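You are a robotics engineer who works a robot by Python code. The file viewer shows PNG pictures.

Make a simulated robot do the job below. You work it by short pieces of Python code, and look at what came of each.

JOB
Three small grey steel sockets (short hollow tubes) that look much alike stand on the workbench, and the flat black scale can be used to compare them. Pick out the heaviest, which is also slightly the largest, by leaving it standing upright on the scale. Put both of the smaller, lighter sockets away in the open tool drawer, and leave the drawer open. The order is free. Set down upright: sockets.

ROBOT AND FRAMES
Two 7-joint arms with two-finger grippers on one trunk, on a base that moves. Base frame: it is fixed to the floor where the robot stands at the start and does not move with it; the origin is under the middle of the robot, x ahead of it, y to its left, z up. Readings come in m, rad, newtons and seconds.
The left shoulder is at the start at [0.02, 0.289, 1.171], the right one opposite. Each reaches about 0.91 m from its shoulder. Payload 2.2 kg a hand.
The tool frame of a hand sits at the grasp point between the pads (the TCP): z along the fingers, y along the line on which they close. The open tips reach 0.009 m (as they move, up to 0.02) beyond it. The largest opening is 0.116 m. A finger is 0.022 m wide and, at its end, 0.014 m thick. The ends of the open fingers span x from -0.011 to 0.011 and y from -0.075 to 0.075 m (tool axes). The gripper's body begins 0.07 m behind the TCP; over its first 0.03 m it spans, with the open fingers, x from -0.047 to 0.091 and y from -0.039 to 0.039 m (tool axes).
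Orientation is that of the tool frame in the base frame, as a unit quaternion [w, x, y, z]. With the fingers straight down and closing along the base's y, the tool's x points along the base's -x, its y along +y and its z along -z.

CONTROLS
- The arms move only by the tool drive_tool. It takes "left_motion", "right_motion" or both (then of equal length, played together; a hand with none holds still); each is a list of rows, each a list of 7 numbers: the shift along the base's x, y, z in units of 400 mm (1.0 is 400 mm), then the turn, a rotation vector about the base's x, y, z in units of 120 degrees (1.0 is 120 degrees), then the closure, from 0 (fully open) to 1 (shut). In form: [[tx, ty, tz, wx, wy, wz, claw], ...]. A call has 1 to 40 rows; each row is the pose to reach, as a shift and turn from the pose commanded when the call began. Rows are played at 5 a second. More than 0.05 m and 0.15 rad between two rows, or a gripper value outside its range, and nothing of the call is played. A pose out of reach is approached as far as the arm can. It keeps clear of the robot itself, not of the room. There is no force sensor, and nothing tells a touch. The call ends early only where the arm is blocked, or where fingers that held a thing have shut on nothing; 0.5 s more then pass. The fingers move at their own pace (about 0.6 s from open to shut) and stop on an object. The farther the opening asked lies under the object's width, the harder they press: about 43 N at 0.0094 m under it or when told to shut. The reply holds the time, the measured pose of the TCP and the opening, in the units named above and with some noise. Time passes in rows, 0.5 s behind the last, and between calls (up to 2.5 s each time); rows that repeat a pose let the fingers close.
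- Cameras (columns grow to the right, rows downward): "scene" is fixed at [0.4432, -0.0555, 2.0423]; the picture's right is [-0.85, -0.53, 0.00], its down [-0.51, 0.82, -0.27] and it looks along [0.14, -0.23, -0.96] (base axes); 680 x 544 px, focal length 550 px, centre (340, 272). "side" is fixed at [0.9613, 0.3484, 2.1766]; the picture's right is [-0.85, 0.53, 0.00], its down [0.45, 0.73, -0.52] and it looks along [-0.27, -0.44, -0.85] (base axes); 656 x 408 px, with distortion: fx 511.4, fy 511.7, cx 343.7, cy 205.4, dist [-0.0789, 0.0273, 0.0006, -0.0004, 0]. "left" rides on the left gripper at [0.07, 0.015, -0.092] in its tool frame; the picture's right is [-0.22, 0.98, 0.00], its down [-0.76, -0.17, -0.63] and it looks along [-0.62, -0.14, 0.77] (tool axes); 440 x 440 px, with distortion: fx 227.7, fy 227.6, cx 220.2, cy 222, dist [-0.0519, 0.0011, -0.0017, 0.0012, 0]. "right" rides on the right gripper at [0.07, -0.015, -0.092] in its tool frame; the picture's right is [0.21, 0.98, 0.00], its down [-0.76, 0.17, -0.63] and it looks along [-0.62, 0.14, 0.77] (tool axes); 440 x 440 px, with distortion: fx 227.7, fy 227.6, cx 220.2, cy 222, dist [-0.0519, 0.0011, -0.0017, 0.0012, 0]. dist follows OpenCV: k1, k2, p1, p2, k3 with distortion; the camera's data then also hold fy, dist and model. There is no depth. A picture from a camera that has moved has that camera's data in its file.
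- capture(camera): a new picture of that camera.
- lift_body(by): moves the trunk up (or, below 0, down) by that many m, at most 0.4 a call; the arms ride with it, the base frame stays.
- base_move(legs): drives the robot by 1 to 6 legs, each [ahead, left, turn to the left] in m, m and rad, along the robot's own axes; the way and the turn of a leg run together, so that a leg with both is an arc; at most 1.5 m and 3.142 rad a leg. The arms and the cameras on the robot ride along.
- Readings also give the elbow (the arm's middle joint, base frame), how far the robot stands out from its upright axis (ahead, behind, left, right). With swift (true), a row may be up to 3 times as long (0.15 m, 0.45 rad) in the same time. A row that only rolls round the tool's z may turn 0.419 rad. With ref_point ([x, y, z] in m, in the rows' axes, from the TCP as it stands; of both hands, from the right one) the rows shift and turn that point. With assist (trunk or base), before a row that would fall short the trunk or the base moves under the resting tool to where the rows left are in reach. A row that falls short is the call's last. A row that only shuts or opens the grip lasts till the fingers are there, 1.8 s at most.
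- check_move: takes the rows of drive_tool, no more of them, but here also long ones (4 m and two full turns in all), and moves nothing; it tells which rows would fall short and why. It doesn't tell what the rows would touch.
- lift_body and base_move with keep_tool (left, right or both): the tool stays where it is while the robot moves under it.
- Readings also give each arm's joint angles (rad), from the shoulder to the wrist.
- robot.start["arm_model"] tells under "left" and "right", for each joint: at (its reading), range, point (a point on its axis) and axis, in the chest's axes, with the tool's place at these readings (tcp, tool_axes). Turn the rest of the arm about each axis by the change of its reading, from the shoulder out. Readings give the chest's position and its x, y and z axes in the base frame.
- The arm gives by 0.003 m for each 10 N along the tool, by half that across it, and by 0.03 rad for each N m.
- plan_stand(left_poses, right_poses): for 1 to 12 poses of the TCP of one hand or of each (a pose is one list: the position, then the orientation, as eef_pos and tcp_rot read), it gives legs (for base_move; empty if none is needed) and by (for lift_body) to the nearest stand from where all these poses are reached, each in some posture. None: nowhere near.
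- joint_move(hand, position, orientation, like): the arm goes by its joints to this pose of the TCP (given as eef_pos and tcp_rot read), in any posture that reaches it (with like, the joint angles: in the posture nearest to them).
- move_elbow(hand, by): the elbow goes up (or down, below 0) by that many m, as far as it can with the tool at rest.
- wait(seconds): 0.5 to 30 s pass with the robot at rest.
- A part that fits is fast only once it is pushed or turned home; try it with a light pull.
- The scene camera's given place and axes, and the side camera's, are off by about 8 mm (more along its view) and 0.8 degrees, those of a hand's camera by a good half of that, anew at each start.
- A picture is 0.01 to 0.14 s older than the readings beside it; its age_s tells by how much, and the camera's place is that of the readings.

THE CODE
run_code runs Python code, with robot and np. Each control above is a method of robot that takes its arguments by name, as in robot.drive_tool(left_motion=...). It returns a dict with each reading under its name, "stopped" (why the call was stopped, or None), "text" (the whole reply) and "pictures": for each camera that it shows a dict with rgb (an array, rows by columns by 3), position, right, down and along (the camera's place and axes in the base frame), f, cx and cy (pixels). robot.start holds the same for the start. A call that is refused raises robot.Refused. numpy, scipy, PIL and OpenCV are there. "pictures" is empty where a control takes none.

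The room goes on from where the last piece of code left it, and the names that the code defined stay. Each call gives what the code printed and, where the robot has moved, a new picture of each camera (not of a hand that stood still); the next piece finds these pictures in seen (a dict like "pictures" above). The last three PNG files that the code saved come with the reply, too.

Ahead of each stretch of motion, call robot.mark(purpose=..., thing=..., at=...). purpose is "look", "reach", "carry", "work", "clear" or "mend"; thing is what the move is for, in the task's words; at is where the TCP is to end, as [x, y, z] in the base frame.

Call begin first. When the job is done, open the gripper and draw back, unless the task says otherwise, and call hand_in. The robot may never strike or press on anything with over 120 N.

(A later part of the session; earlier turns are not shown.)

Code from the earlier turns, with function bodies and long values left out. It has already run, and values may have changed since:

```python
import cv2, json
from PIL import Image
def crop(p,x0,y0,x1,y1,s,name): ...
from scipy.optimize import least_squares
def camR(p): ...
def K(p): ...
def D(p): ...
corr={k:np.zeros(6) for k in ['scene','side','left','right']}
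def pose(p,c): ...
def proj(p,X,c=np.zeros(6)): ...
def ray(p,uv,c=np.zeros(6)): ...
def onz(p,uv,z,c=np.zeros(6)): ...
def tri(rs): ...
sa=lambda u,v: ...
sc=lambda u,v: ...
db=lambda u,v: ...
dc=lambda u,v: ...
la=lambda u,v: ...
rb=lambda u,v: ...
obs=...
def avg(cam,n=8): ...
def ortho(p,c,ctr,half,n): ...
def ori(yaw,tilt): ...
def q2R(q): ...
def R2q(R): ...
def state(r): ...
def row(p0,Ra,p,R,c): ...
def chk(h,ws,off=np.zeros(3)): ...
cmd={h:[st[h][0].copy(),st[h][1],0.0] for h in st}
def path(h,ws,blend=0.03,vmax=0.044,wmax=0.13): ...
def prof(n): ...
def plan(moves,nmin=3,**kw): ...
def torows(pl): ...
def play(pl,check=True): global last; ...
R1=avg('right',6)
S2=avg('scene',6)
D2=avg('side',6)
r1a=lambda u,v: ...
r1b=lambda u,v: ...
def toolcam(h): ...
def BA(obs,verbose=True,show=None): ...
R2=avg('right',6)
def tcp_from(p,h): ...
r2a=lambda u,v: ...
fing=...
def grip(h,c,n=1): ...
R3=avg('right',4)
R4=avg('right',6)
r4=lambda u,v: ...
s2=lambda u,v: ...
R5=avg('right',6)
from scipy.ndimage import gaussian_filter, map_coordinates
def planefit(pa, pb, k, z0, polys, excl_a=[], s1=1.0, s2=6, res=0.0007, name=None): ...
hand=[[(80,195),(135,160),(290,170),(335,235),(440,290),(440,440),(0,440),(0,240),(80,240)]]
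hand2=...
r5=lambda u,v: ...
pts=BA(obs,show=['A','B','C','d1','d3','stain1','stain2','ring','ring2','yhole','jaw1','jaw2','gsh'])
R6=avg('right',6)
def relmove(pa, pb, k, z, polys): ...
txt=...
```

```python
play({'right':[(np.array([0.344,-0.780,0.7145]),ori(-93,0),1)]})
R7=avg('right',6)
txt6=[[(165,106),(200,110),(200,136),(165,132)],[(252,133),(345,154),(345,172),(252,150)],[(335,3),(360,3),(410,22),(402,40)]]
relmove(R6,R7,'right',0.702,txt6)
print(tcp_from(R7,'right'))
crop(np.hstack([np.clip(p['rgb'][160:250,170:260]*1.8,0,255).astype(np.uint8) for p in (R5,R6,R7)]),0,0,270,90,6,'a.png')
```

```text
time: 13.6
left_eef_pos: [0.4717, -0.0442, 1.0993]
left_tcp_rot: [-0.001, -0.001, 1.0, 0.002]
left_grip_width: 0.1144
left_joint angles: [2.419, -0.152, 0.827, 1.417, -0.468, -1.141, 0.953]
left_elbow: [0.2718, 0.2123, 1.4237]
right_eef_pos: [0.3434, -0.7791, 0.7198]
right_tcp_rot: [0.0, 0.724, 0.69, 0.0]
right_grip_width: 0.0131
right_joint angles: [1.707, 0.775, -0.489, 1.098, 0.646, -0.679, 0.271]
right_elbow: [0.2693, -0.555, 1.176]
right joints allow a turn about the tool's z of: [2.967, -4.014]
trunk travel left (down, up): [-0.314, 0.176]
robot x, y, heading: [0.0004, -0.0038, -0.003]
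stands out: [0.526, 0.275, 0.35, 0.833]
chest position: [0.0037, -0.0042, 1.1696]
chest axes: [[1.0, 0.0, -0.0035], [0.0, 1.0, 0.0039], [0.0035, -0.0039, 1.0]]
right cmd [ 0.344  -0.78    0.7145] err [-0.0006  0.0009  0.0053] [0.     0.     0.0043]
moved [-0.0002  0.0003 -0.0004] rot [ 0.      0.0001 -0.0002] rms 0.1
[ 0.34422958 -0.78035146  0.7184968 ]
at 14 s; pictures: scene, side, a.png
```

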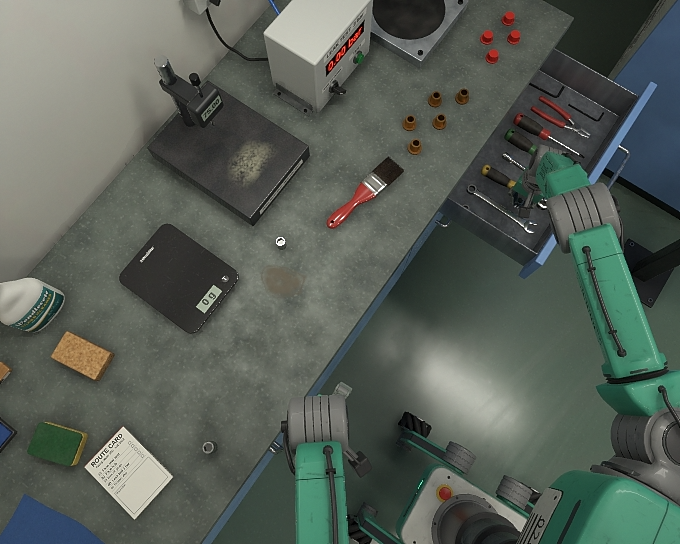

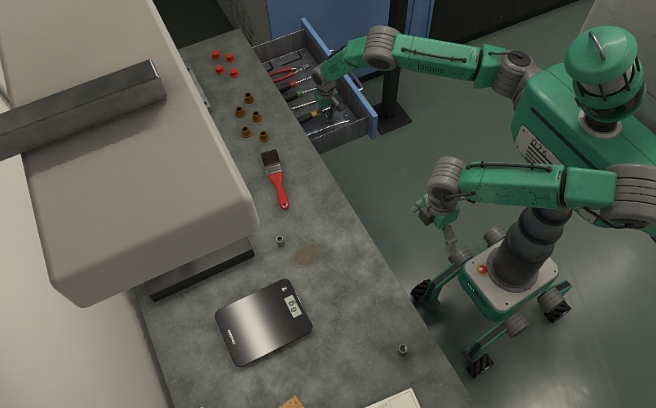

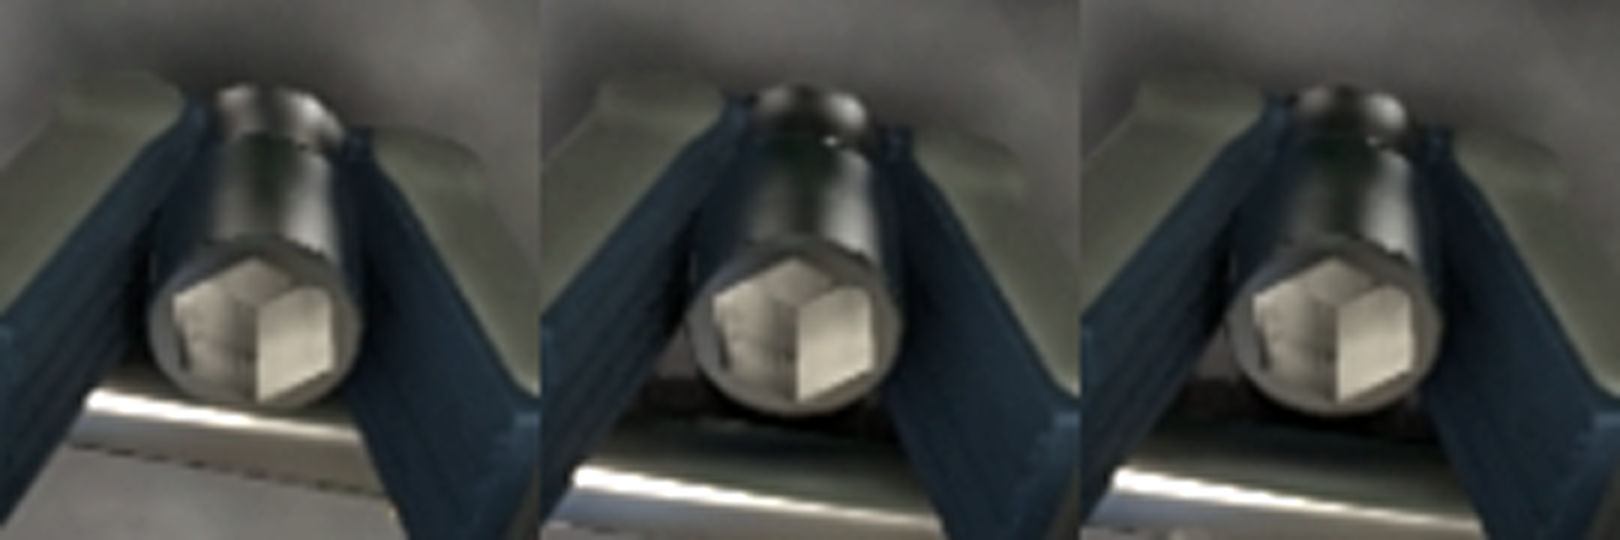

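```python
robot.mark(purpose='clear',thing='smallest socket',at=[0.344,-0.780,0.87])
def seq(h,parts):
    keep=cmd[h]; out=[]
    for ws,kw in parts:
        rows=[(np.array(w[0],float),w[1],w[2]) for w in ws] if kw is None else plan({h:ws},**kw)[h]
        out+=rows; cmd[h]=list(rows[-1])
    cmd[h]=keep; return out
o=ori(-93,0)
play({'right':seq('right',[([((0.344,-0.780,0.7165),o,0.86),((0.344,-0.780,0.7165),o,0.64)],None),([((0.344,-0.780,0.87),o,0.64)],{})])})
R8=avg('right',4); crop(R8,0,0,440,340,3,'b.png')
```

```text
time: 15.9
left_eef_pos: [0.4722, -0.0449, 1.0989]
left_tcp_rot: [-0.002, -0.001, 1.0, 0.002]
left_grip_width: 0.1144
left_joint angles: [2.417, -0.154, 0.827, 1.417, -0.468, -1.141, 0.953]
left_elbow: [0.271, 0.2108, 1.4258]
right_eef_pos: [0.345, -0.7801, 0.8718]
right_tcp_rot: [-0.001, 0.724, 0.69, 0.0]
right_grip_width: 0.04
right_joint angles: [2.129, 0.639, -0.81, 1.337, 0.581, -0.801, 0.269]
right_elbow: [0.2639, -0.5239, 1.3005]
right joints allow a turn about the tool's z of: [2.967, -4.189]
trunk travel left (down, up): [-0.314, 0.176]
robot x, y, heading: [0.0004, -0.0038, -0.003]
stands out: [0.527, 0.275, 0.349, 0.832]
chest position: [0.0042, -0.0046, 1.1697]
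chest axes: [[1.0, 0.0, -0.004], [0.0, 1.0, 0.0043], [0.004, -0.0043, 1.0]]
right cmd [ 0.344 -0.78   0.87 ] err [ 0.001  -0.0001  0.0018] [0.0015 0.0014 0.0043]
at 16 s; pictures: scene, right, side, b.png
```

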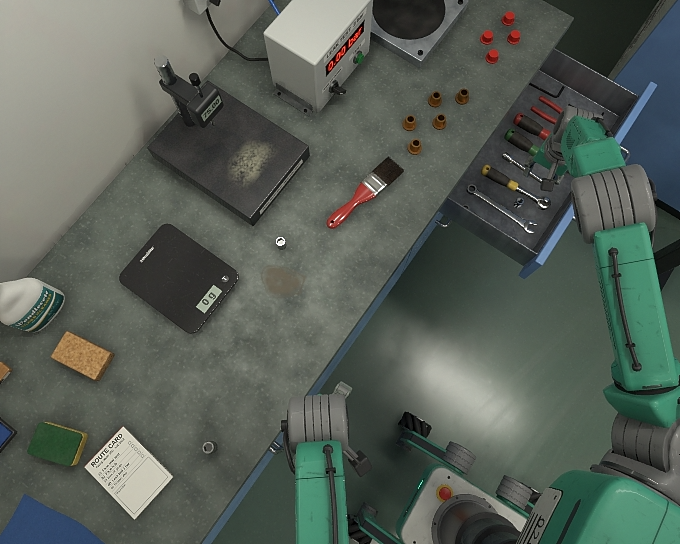

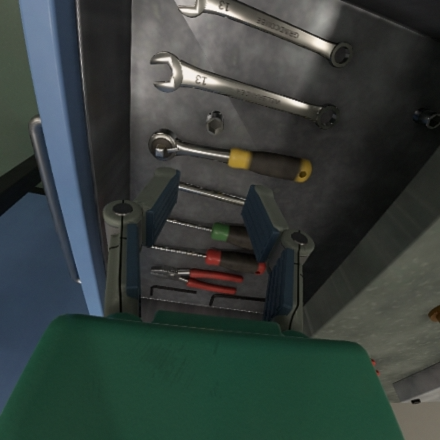

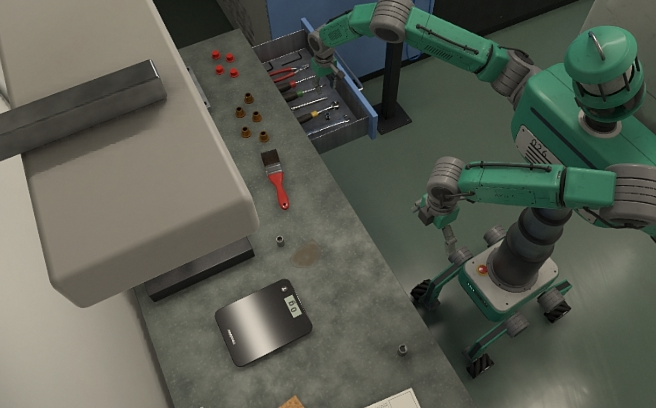

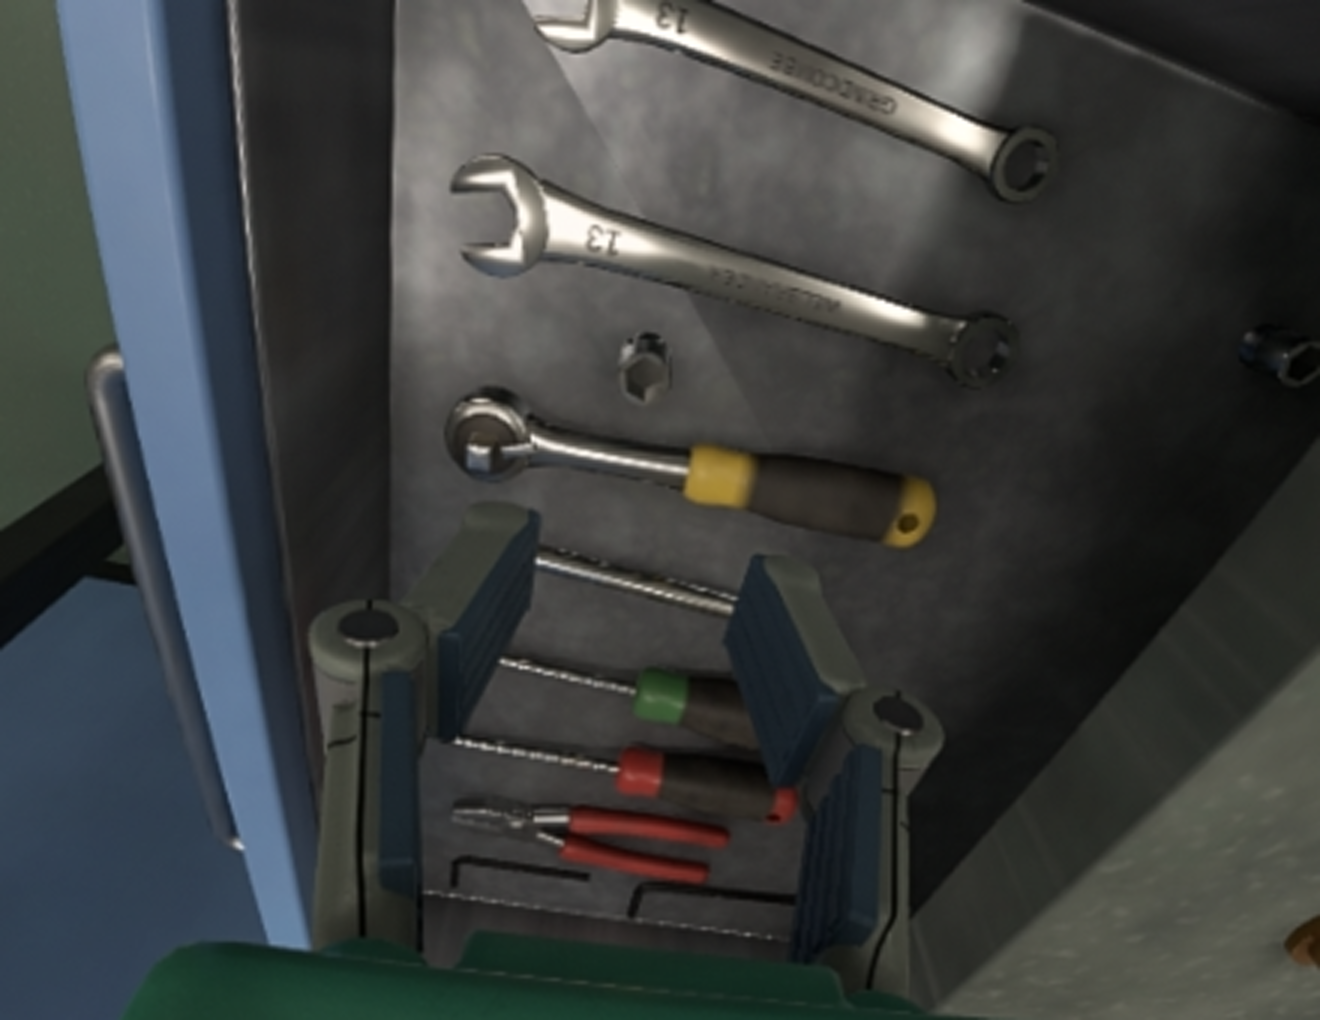

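```python
off=np.array([0.21,-0.13,0])
preC=np.array([0.757,-0.326,0.965]); preA=np.array([0.642,0.115,0.97])
robot.mark(purpose='reach',thing='the two larger sockets',at=[0.762,-0.324,0.887])
pl=plan({'right':[(( 0.39,-0.68,0.965),ori(-70,5),0.6),(preC-off,ori(10,20),0.52)],'left':[(preA-off,ori(-10,20),0.52)]},blend=0.04)
r=play(pl)
if r is not None and not r['stopped']:
    last=robot.base_move(legs=[[0.21,-0.13,0.0]]); print(last['text'])
```

```text
time: 20.7
left_eef_pos: [0.4304, 0.2465, 0.9719]
left_tcp_rot: [0.174, 0.086, 0.981, -0.016]
left_grip_width: 0.0541
left_joint angles: [2.653, -0.056, 0.073, 2.318, -1.068, 0.047, 0.993]
left_elbow: [0.2197, 0.2668, 1.4764]
right_eef_pos: [0.5468, -0.195, 0.9674]
right_tcp_rot: [0.173, -0.085, 0.981, 0.015]
right_grip_width: 0.0541
right_joint angles: [2.47, -0.168, 0.096, 1.895, 0.302, -0.216, -0.265]
right_elbow: [0.2678, -0.2246, 1.429]
left joints allow a turn about the tool's z of: [1.571, -4.712]
right joints allow a turn about the tool's z of: [1.047, -4.014]
trunk travel left (down, up): [-0.314, 0.176]
robot x, y, heading: [0.0004, -0.0038, -0.003]
stands out: [0.57, 0.274, 0.349, 0.354]
chest position: [0.0034, 0.0011, 1.1689]
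chest axes: [[1.0, 0.0, -0.0037], [0.0, 1.0, -0.0003], [0.0037, 0.0003, 1.0]]
right cmd [ 0.547 -0.196  0.965] err [-0.0002  0.001   0.0024] [ 0.     -0.     -0.0017]
left cmd [0.432 0.245 0.97 ] err [-0.0016  0.0015  0.0019] [-0.0018 -0.0019 -0.0006]
time: 23.1
left_eef_pos: [0.6408, 0.1141, 0.9713]
left_tcp_rot: [0.174, 0.086, 0.981, -0.016]
left_grip_width: 0.0541
left_joint angles: [2.651, -0.056, 0.073, 2.318, -1.068, 0.047, 0.993]
left_elbow: [0.4277, 0.1312, 1.4769]
right_eef_pos: [0.7546, -0.3279, 0.9659]
right_tcp_rot: [0.173, -0.085, 0.981, 0.015]
right_grip_width: 0.0541
right_joint angles: [2.468, -0.168, 0.094, 1.895, 0.302, -0.215, -0.265]
right_elbow: [0.4756, -0.3553, 1.4318]
trunk travel left (down, up): [-0.314, 0.176]
robot x, y, heading: [0.2097, -0.1328, 0.004]
stands out: [0.571, 0.303, 0.349, 0.354]
chest position: [0.2114, -0.1308, 1.1691]
chest axes: [[1.0, 0.0, -0.0036], [0.0, 1.0, -0.0001], [0.0036, 0.0001, 1.0]]
at 23 s; pictures: scene, right, left, side
```

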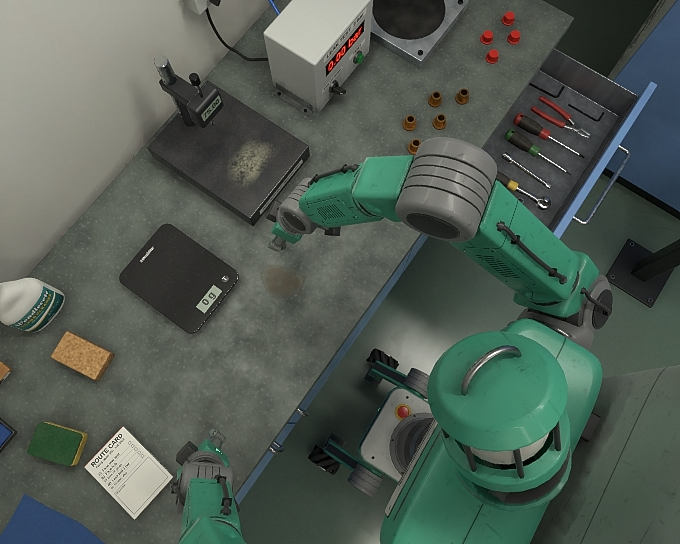

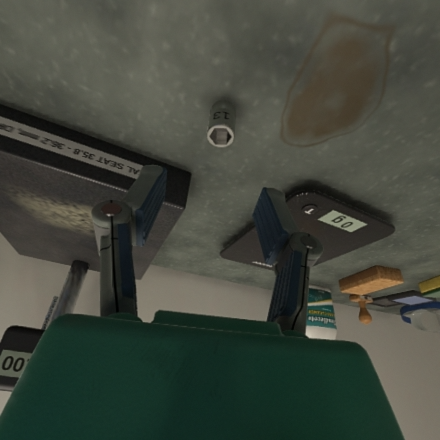

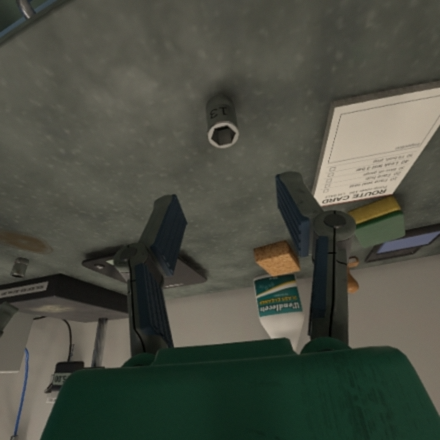

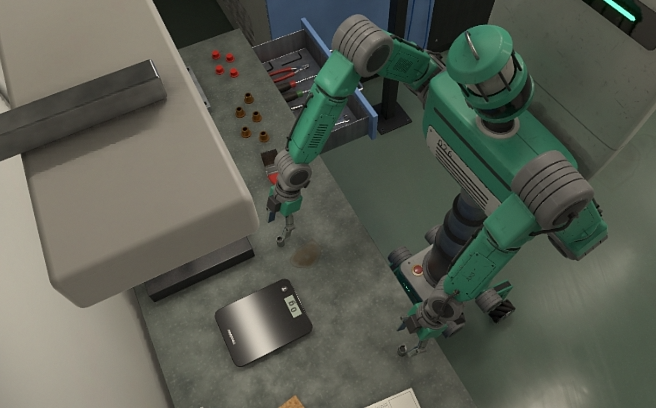

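```python
for h in cmd: cmd[h][0]=cmd[h][0]+np.array([0.2087,-0.1324,0])
R9=avg('right',6); L1=avg('left',6)
print(cmd['right'][0],tcp_from(R9,'right'),cmd['left'][0],tcp_from(L1,'left'))
crop(R9,130,80,400,280,5,'a.png'); crop(L1,130,80,330,280,5,'b.png'); crop(R9,270,0,420,150,5,'c.png')
print((proj(R9,[pts[n] for n in ['C','T','d1','d2','d3','d4','stain1','stain2']],corr['right'])-[130,80])*5)
print((proj(L1,[pts[n] for n in ['A','C']],corr['left'])-[130,80])*5)
```

```text
[ 0.7557 -0.3284  0.965 ] [ 0.7553101  -0.3263869   0.96532131] [0.6407 0.1126 0.97  ] [0.63965511 0.11399195 0.97063156]
[[ 448.39495501  278.96134082]
 [ 897.60373646  651.17707435]
 [ 937.60653811  698.30341728]
 [1016.42026025  648.05720703]
 [1184.72522441  720.53142177]
 [1106.1566859   764.01245732]
 [ 980.56968193 -325.72666799]
 [1290.96579832 -254.65851134]]
[[ 461.87096939  259.84100804]
 [-564.66350253  973.27016792]]
at 23 s; pictures: a.png, b.png, c.png
```

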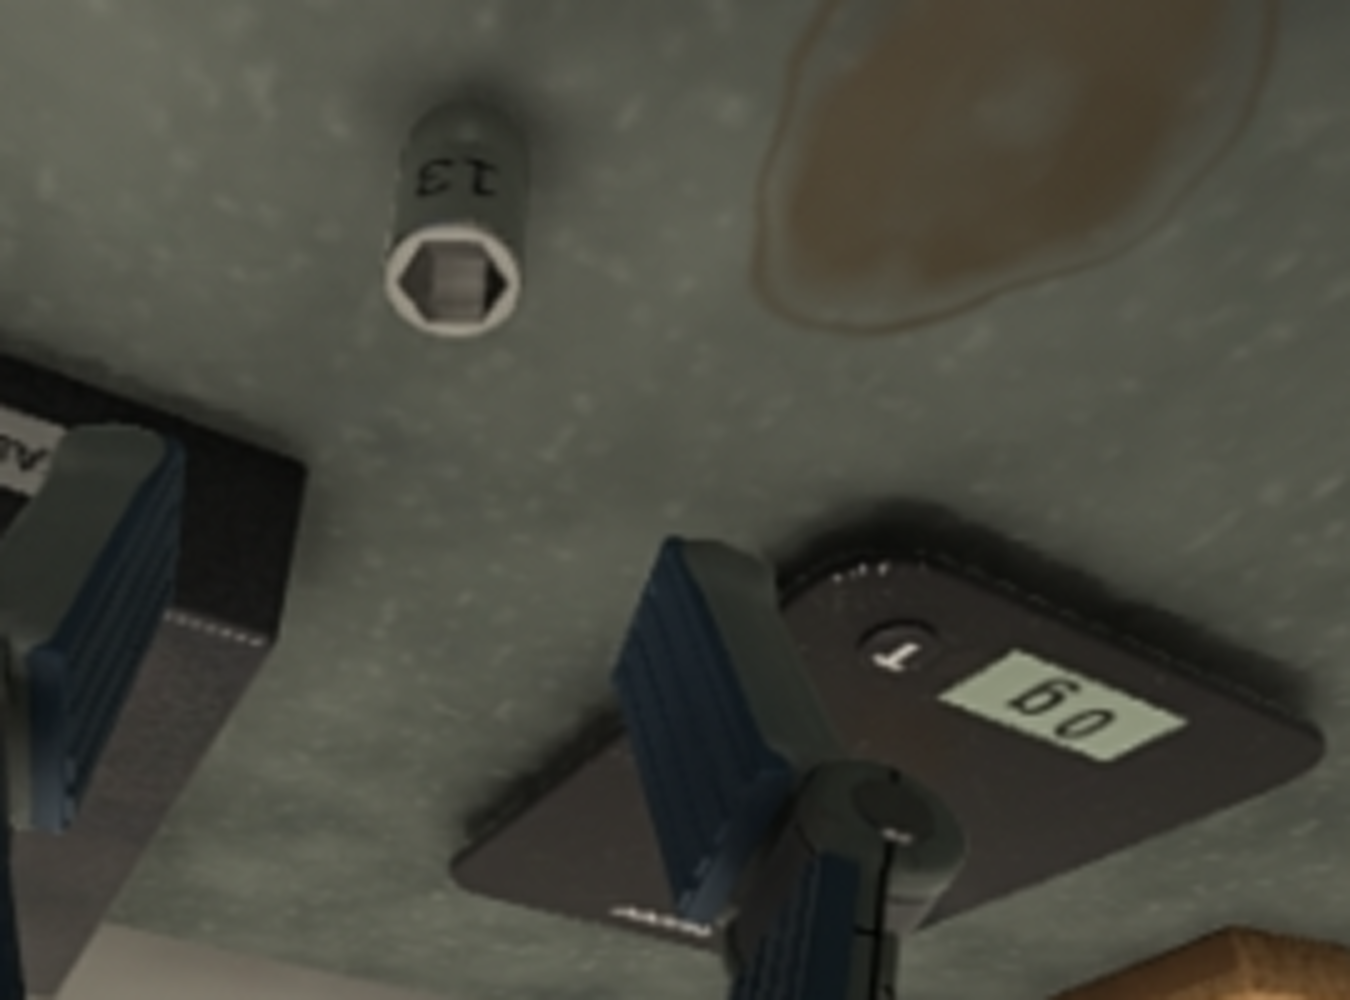

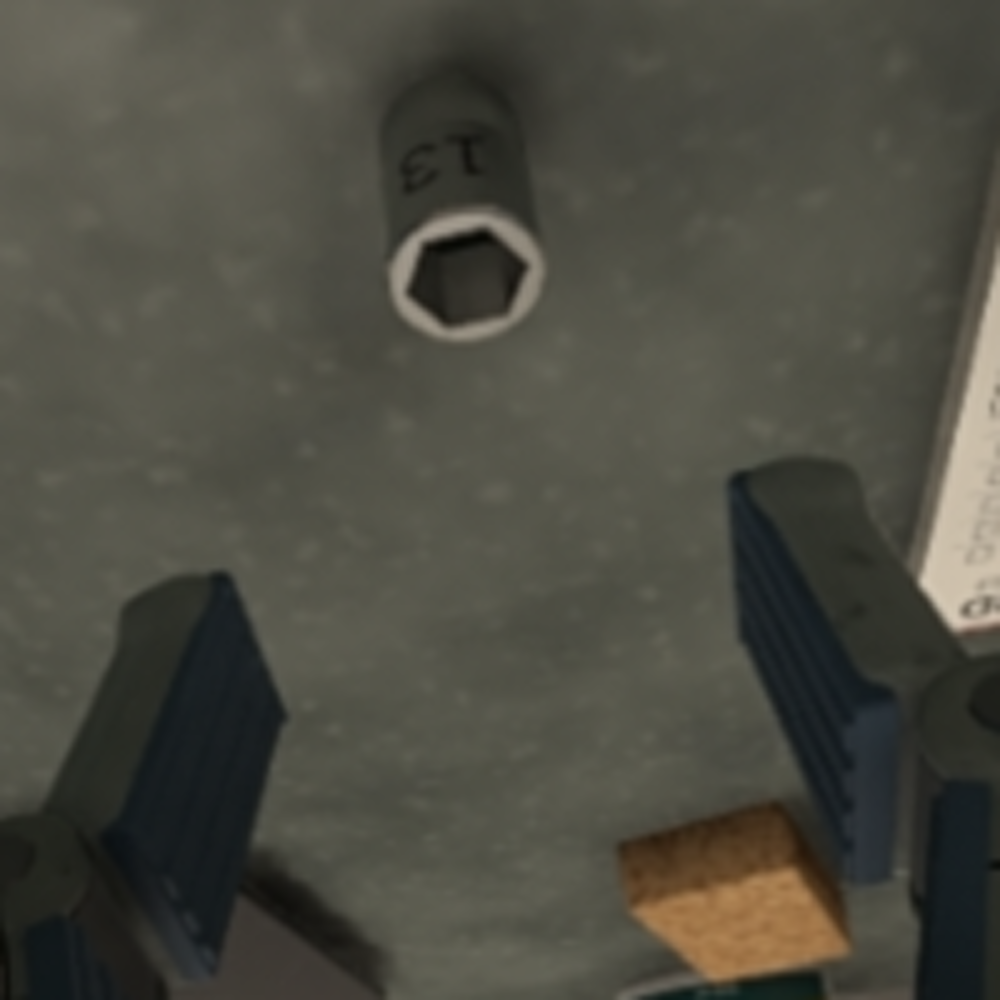

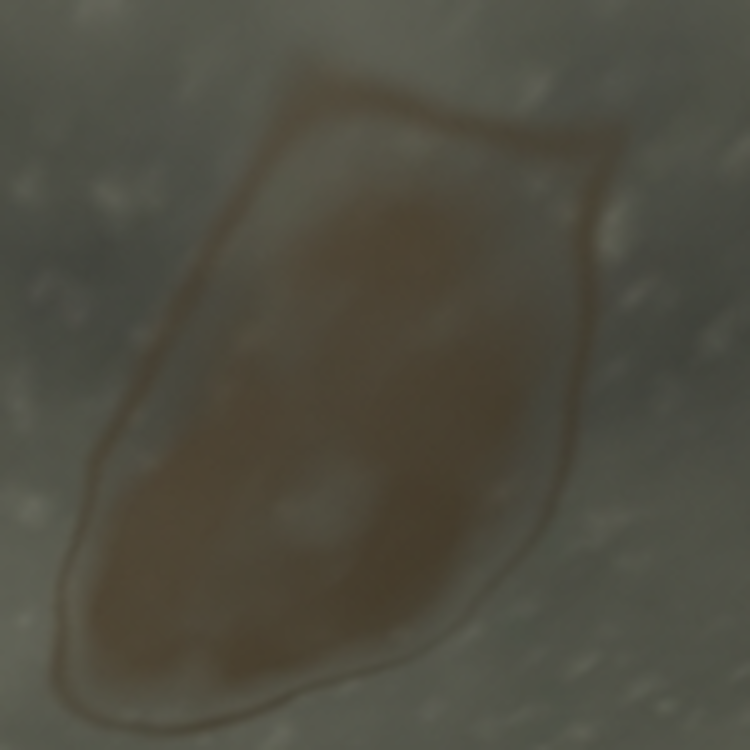

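```python
r9=lambda u,v:('right',R9,(130+u/5,80+v/5))
l1=lambda u,v:('left',L1,(130+u/5,80+v/5))
obs['C'].append(r9(454,284)); obs['A'].append(l1(467,278)); obs['T'].append(r9(898,655))
obs['d1'].append(r9(938,698)); obs['d2'].append(r9(1016,649)); obs['d3'].append(r9(1189,721)); obs['d4'].append(r9(1110,763))
obs['logo'].append(r9(663,921))
obs['stain1'].append(('right',R9,(270+297/5,65/5))); obs['stain2'].append(('right',R9,(270+622/5,130/5)))
w=0.0541/2
fing+=[('left',(0.011,-w,0.019),l1(230,573)[2]),('left',(0.011,w,0.019),l1(730,479)[2]),('left',(-0.011,-w,0.019),l1(288,716)[2]),('left',(-0.011,w,0.019),l1(739,640)[2])]
obs['gauge']=[r9(272,640),sa(600,70),db(262,340)]
pts=BA(obs,show=['A','B','C','d1','d2','d3','d4','T','logo','stain1','stain2','gauge','ring'])
print('diaC',np.linalg.norm(onz(R9,r9(386,279)[2],pts['C'][2],corr['right'])-onz(R9,r9(522,284)[2],pts['C'][2],corr['right'])))
print('diaA',np.linalg.norm(onz(L1,l1(389,283)[2],pts['A'][2],corr['left'])-onz(L1,l1(545,269)[2],pts['A'][2],corr['left'])))
```

```text
scene [-0.0006 -0.0015  0.0054 -0.0005  0.0006  0.0072]
side [-0.0006 -0.0068  0.0132 -0.0048 -0.0041  0.0012]
left [-0.004  -0.0029 -0.0015 -0.0009 -0.0016 -0.0036]
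right [ 0.0042  0.0016 -0.0055 -0.0004  0.0021  0.0013]
finger [-0.      0.0012 -0.    ] cost 43.32235565937025
[[-0.      0.0003  0.0002 -0.0006 -0.0001 -0.0002]
 [ 0.      0.0001 -0.0005  0.0002 -0.0004  0.0002]
 [-0.0001 -0.0002 -0.0001  0.0003 -0.0001 -0.    ]
 [ 0.0002  0.0003  0.0002 -0.0005  0.0002  0.0002]
 [-0.0002 -0.0008 -0.0001  0.0007  0.0001 -0.0001]
 [-0.0001  0.0001  0.0001 -0.0005 -0.     -0.    ]
 [ 0.0005 -0.0006 -0.0007  0.0011  0.001   0.0005]
 [-0.0003  0.0004  0.0007 -0.0006 -0.0005 -0.0007]]
A [0.6483 0.114  0.8915] [0.0011 0.0006 0.0014] [0.2, 0.2, 0.6, 0.2, 0.6]
B [ 0.5542 -0.2823  0.8866] [0.0008 0.0004 0.0015] [0.4, 0.4, 0.7, 0.6, 1.1, 2.2]
C [ 0.7645 -0.3233  0.8903] [0.001  0.0005 0.0014] [0.3, 0.1, 0.8, 0.6, 0.2]
T [ 0.8238 -0.1898  0.8795] [0.0011 0.0008 0.0014] [0.7, 0.3, 0.6, 0.4, 0.1]
d1 [ 0.8363 -0.1669  0.8779] [0.0011 0.0008 0.0014] [0.3, 0.2, 0.5, 0.6, 0.3]
d2 [ 0.8129 -0.1645  0.8766] [0.0011 0.0007 0.0013] [0.1, 0.2, 0.4, 0.3, 0.2]
d3 [ 0.8179 -0.1027  0.876 ] [0.0011 0.0008 0.0014] [0.2, 0.1, 0.4, 0.5, 0.3]
d4 [ 0.8408 -0.1052  0.8779] [0.0012 0.0008 0.0014] [0.2, 0.1, 0.3, 0.4, 0.4]
logo [ 1.003  -0.1455  0.8767] [0.0015 0.001  0.0016] [0.1, 0.1, 0.1, 0.2]
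ring [ 0.4646 -0.75    0.7079] [0.0013 0.0008 0.002 ] [0.8, 0.4, 2.2, 1.9]
stain1 [ 0.6795 -0.2911  0.8584] [0.0008 0.0005 0.0013] [0.8, 0.2, 1.0, 0.4, 1.1, 0.7]
stain2 [ 0.6675 -0.2521  0.8591] [0.0008 0.0005 0.0013] [0.3, 0.8, 0.4]
gauge [ 0.8451 -0.3288  0.9073] [0.0013 0.0007 0.0014] [0.5, 0.8, 0.4]
diaC 0.020336265477971283
diaA 0.02296371447172955
at 23 s; pictures: none, as the robot has not moved
```

```python
gC=np.array([0.7650,-0.3238,0.886]); gA=np.array([0.6458,0.1140,0.889])
robot.mark(purpose='reach',thing='largest socket (left hand) and middle socket (right hand)',at=gA.tolist())
play(plan({'right':[(gC+[0,0,0.03],ori(0,0),0.56),(gC,ori(0,0),0.6)],'left':[(gA+[0,0,0.03],ori(-10,20),0.55),(gA,ori(-10,20),0.58)]},vmax=0.03,wmax=0.1,blend=0.01))
R10=avg('right',5); L2=avg('left',5)
crop(np.hstack([np.clip(p['rgb'][140:290,140:300]*1.5,0,255).astype(np.uint8) for p in (R10,L2)]),0,0,320,150,5,'a.png')
print((proj(R10,[pts['C']],corr['right'])-140)*5,(proj(L2,[pts['A']],corr['left'])-140)*5+[800,0])
```

```text
time: 25.0
left_eef_pos: [0.6467, 0.1158, 0.8905]
left_tcp_rot: [0.173, 0.087, 0.981, -0.016]
left_grip_width: 0.0479
left_joint angles: [2.402, -0.262, -0.054, 2.267, -0.782, 0.328, 0.801]
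left_elbow: [0.4908, 0.0646, 1.4086]
right_eef_pos: [0.7647, -0.3204, 0.8872]
right_tcp_rot: [0.001, 0.001, 1.0, -0.001]
right_grip_width: 0.0459
right_joint angles: [2.189, -0.248, 0.0, 1.546, 0.236, -0.635, 0.017]
right_elbow: [0.5312, -0.3302, 1.3487]
left joints allow a turn about the tool's z of: [0.175, -4.712]
right joints allow a turn about the tool's z of: [0.698, -3.84]
trunk travel left (down, up): [-0.314, 0.176]
robot x, y, heading: [0.2097, -0.1325, 0.004]
stands out: [0.603, 0.303, 0.359, 0.358]
chest position: [0.213, -0.1313, 1.1688]
chest axes: [[1.0, 0.0001, -0.0046], [-0.0001, 1.0, -0.0002], [0.0046, 0.0002, 1.0]]
right cmd [ 0.765  -0.3238  0.886 ] err [-0.0003  0.0034  0.0012] [-0.002 -0.002 -0.002]
left cmd [0.6458 0.114  0.889 ] err [0.0009 0.0018 0.0015] [-0.0013  0.0001 -0.0026]
[[339.48236699 382.10519326]] [[1236.69492974  442.87519443]]
at 25 s; pictures: scene, right, left, side, a.png
```

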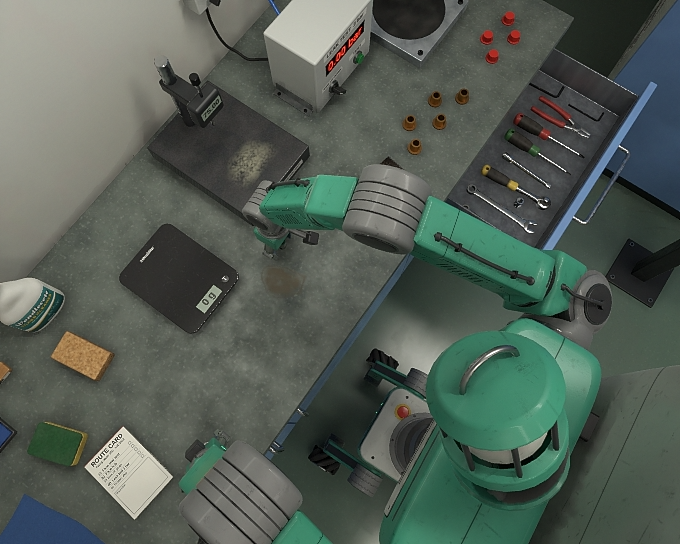

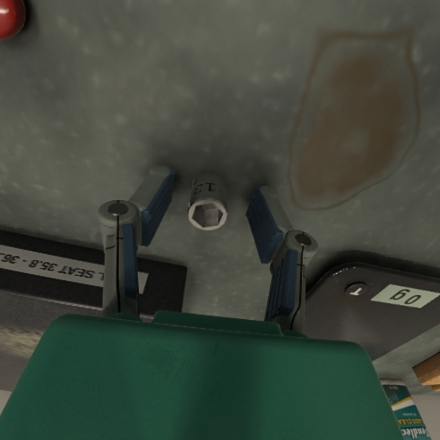

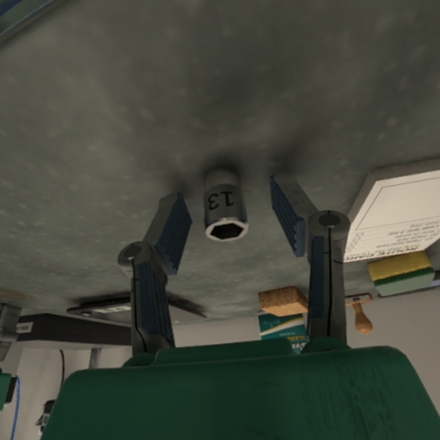

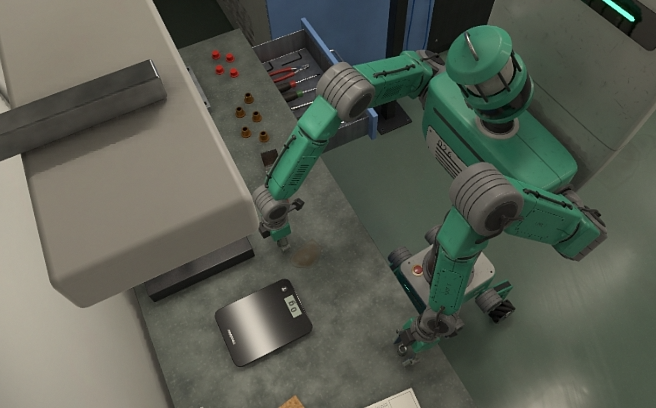

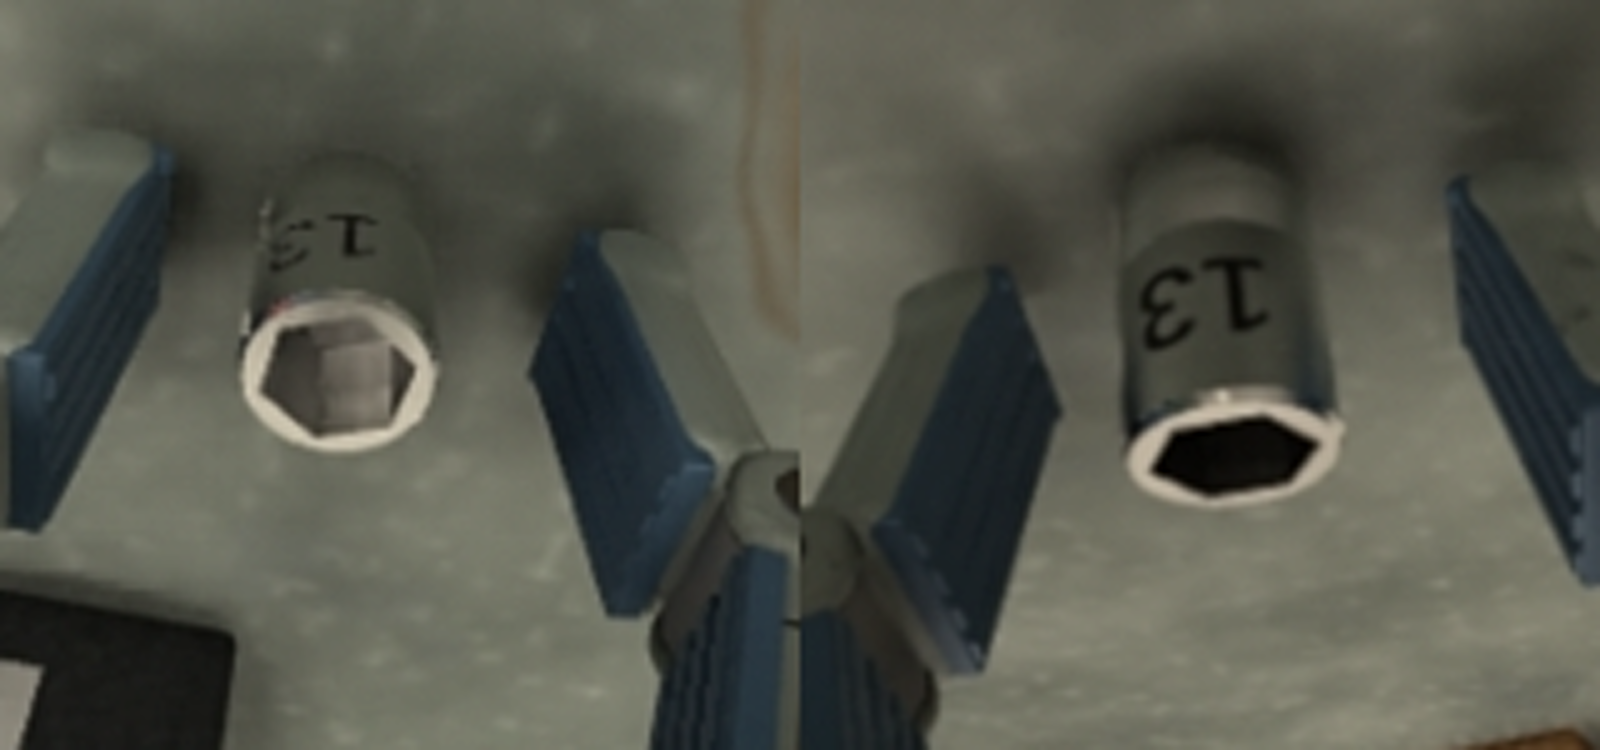

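```python
cmd['right'][0]=cmd['right'][0]+[0,0.0024,0]; cmd['left'][0]=cmd['left'][0]+[0,0.0015,0]
play({'right':[(gC,ori(0,0),0.7),(gC,ori(0,0),0.89)],'left':[(gA,ori(-10,20),0.68),(gA,ori(-10,20),0.865)]},check=False)
R11=avg('right',4); L3=avg('left',4)
crop(np.hstack([np.clip(p['rgb'][140:290,140:300]*1.5,0,255).astype(np.uint8) for p in (R11,L3)]),0,0,320,150,5,'a.png')
ims=[ortho(p,corr[k],(0.36,-0.86,0.703),0.14,560) for k,p in [('scene',S2),('side',D2),('right',R8)]]
for im in ims: cv2.circle(im,(int(280+(-0.86+0.904)*2000),int(280+(0.36-0.332)*2000)),20,(255,0,0),1)
Image.fromarray(np.clip(np.hstack(ims)*1.4,0,255).astype(np.uint8)).save('b.png')
```

```text
time: 26.7
left_eef_pos: [0.6457, 0.115, 0.8907]
left_tcp_rot: [0.173, 0.086, 0.981, -0.016]
left_grip_width: 0.022
left_joint angles: [2.403, -0.272, -0.052, 2.271, -0.773, 0.33, 0.803]
left_elbow: [0.4901, 0.0609, 1.4109]
right_eef_pos: [0.7643, -0.3221, 0.8868]
right_tcp_rot: [0.0, 0.001, 1.0, -0.001]
right_grip_width: 0.0159
right_joint angles: [2.187, -0.244, -0.002, 1.548, 0.234, -0.635, 0.014]
right_elbow: [0.5341, -0.332, 1.3515]
left joints allow a turn about the tool's z of: [0.175, -4.712]
right joints allow a turn about the tool's z of: [0.698, -3.84]
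trunk travel left (down, up): [-0.314, 0.176]
robot x, y, heading: [0.2097, -0.1325, 0.004]
stands out: [0.603, 0.303, 0.359, 0.358]
chest position: [0.2129, -0.1314, 1.1689]
chest axes: [[1.0, 0.0001, -0.0045], [-0.0001, 1.0, -0.0002], [0.0045, 0.0002, 1.0]]
right cmd [ 0.765  -0.3238  0.886 ] err [-0.0007  0.0017  0.0008] [-0.002  0.    -0.002]
left cmd [0.6458 0.114  0.889 ] err [-0.0001  0.001   0.0017] [-0.0016  0.0001 -0.0006]
at 27 s; pictures: scene, right, left, side, a.png, b.png
```

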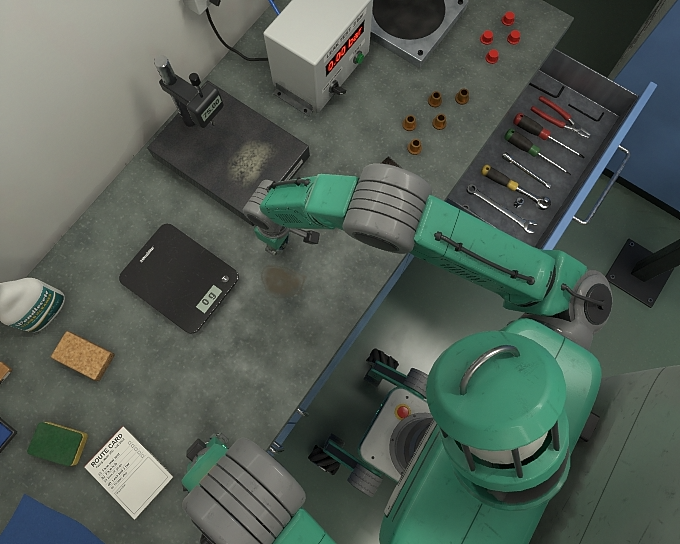

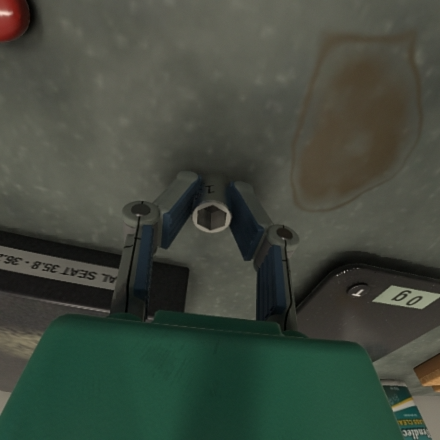

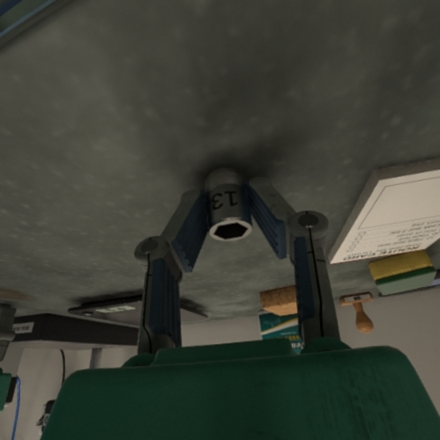

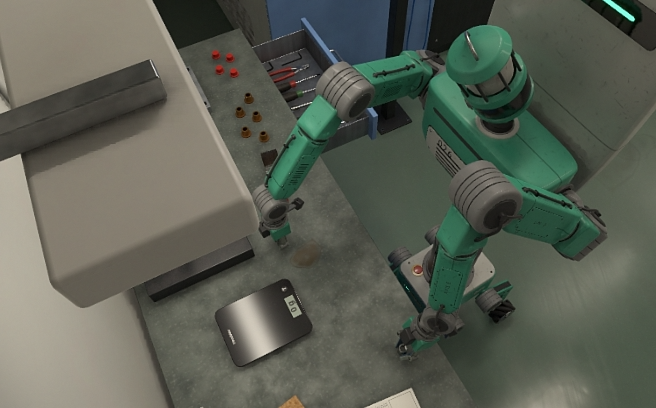

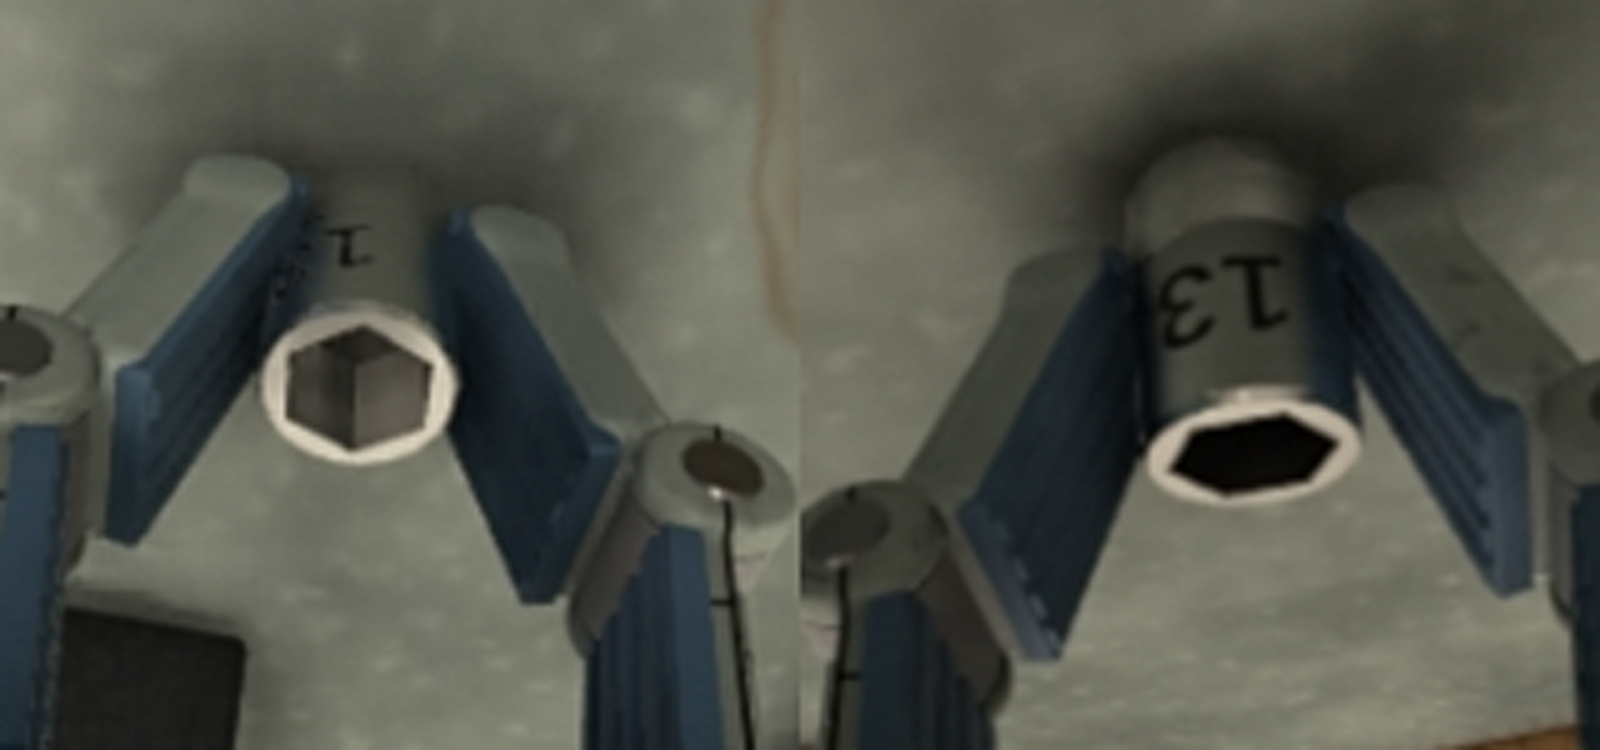

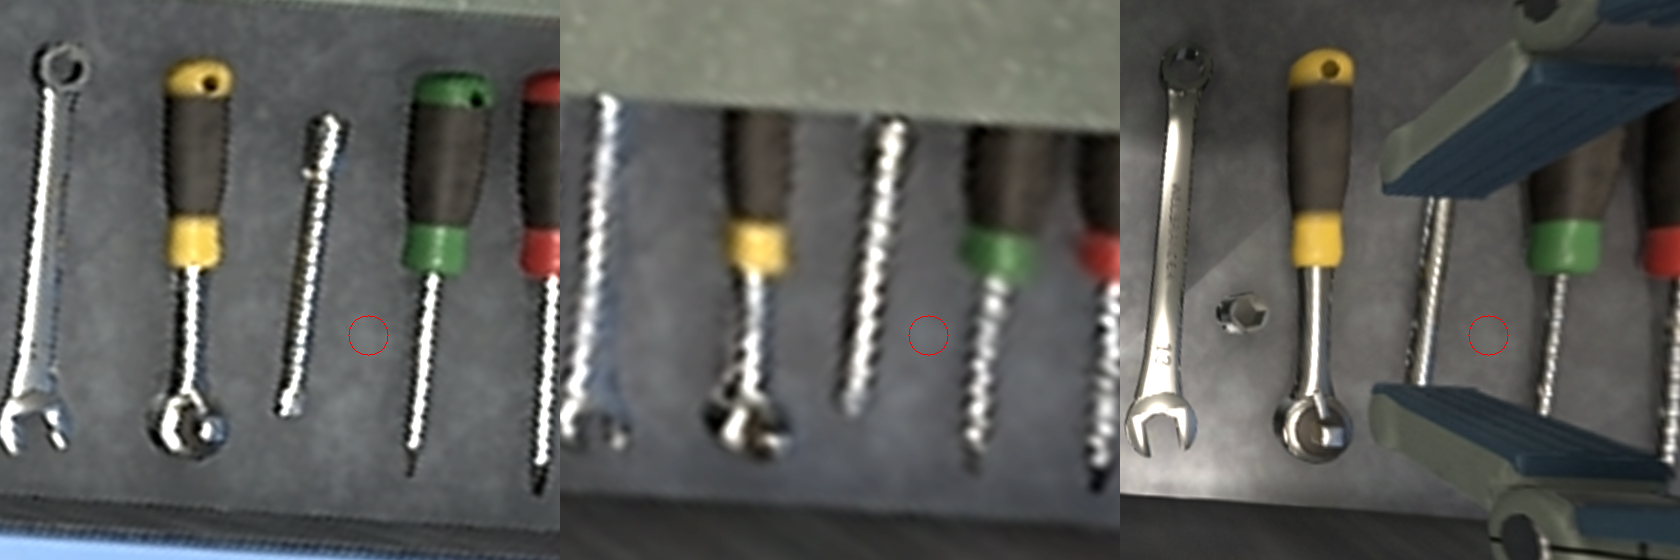

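```python
cA,cC=0.865,0.89
sA=np.array([0.905,-0.138,0.907]); dC=np.array([0.332,-0.904,0.720]); oA=ori(-22,20); oC=ori(-93,0)
pl=plan({'right':[((0.765,-0.3238,0.965),ori(0,0),cC),((0.54,-0.67,0.955),ori(-52,0),cC),((*dC[:2],0.91),oC,cC),((*dC[:2],0.78),oC,cC)],
         'left':[((0.6458,0.114,0.965),ori(-10,20),cA),((*sA[:2],0.975),oA,cA),((*sA[:2],0.93),oA,cA)]},blend=0.02)
print(len(pl['left']))
robot.mark(purpose='carry',thing='largest socket to the scale (left hand), middle socket to the tool drawer (right hand)',at=sA.tolist())
r=play(pl)
if r is not None:
    R12=avg('right',4); L4=avg('left',4)
    crop(np.vstack([np.hstack([np.clip(p['rgb'][150:260,160:280]*1.5,0,255).astype(np.uint8) for p in ps]) for ps in [(R10,R11,R12),(L2,L3,L4)]]),0,0,360,220,4.5,'a.png')
```

```text
24
time: 32.7
left_eef_pos: [0.9056, -0.1382, 0.9314]
left_tcp_rot: [0.172, 0.188, 0.966, -0.033]
left_grip_width: 0.022
left_joint angles: [1.861, -0.18, 0.639, 0.857, -0.759, -0.798, 0.361]
left_elbow: [0.5741, 0.0745, 1.2467]
right_eef_pos: [0.3327, -0.9042, 0.7824]
right_tcp_rot: [0.002, 0.726, 0.688, 0.0]
right_grip_width: 0.0159
right_joint angles: [2.573, 1.049, -1.061, 1.649, 0.335, -0.37, -0.012]
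right_elbow: [0.3282, -0.749, 1.296]
left joints allow a turn about the tool's z of: [3.491, -2.967]
right joints allow a turn about the tool's z of: [3.665, -3.491]
trunk travel left (down, up): [-0.314, 0.176]
robot x, y, heading: [0.2097, -0.1324, 0.004]
stands out: [0.722, 0.304, 0.35, 0.821]
chest position: [0.2127, -0.1369, 1.1691]
chest axes: [[1.0, 0.0001, -0.0038], [-0.0001, 1.0, 0.0044], [0.0038, -0.0044, 1.0]]
right cmd [ 0.332 -0.904  0.78 ] err [ 0.0007 -0.0002  0.0024] [-0.0029 -0.0028 -0.0014]
left cmd [ 0.905 -0.138  0.93 ] err [ 0.0006 -0.0002  0.0014] [-0.0003 -0.0033 -0.0003]
at 33 s; pictures: scene, right, left, side, a.png
```

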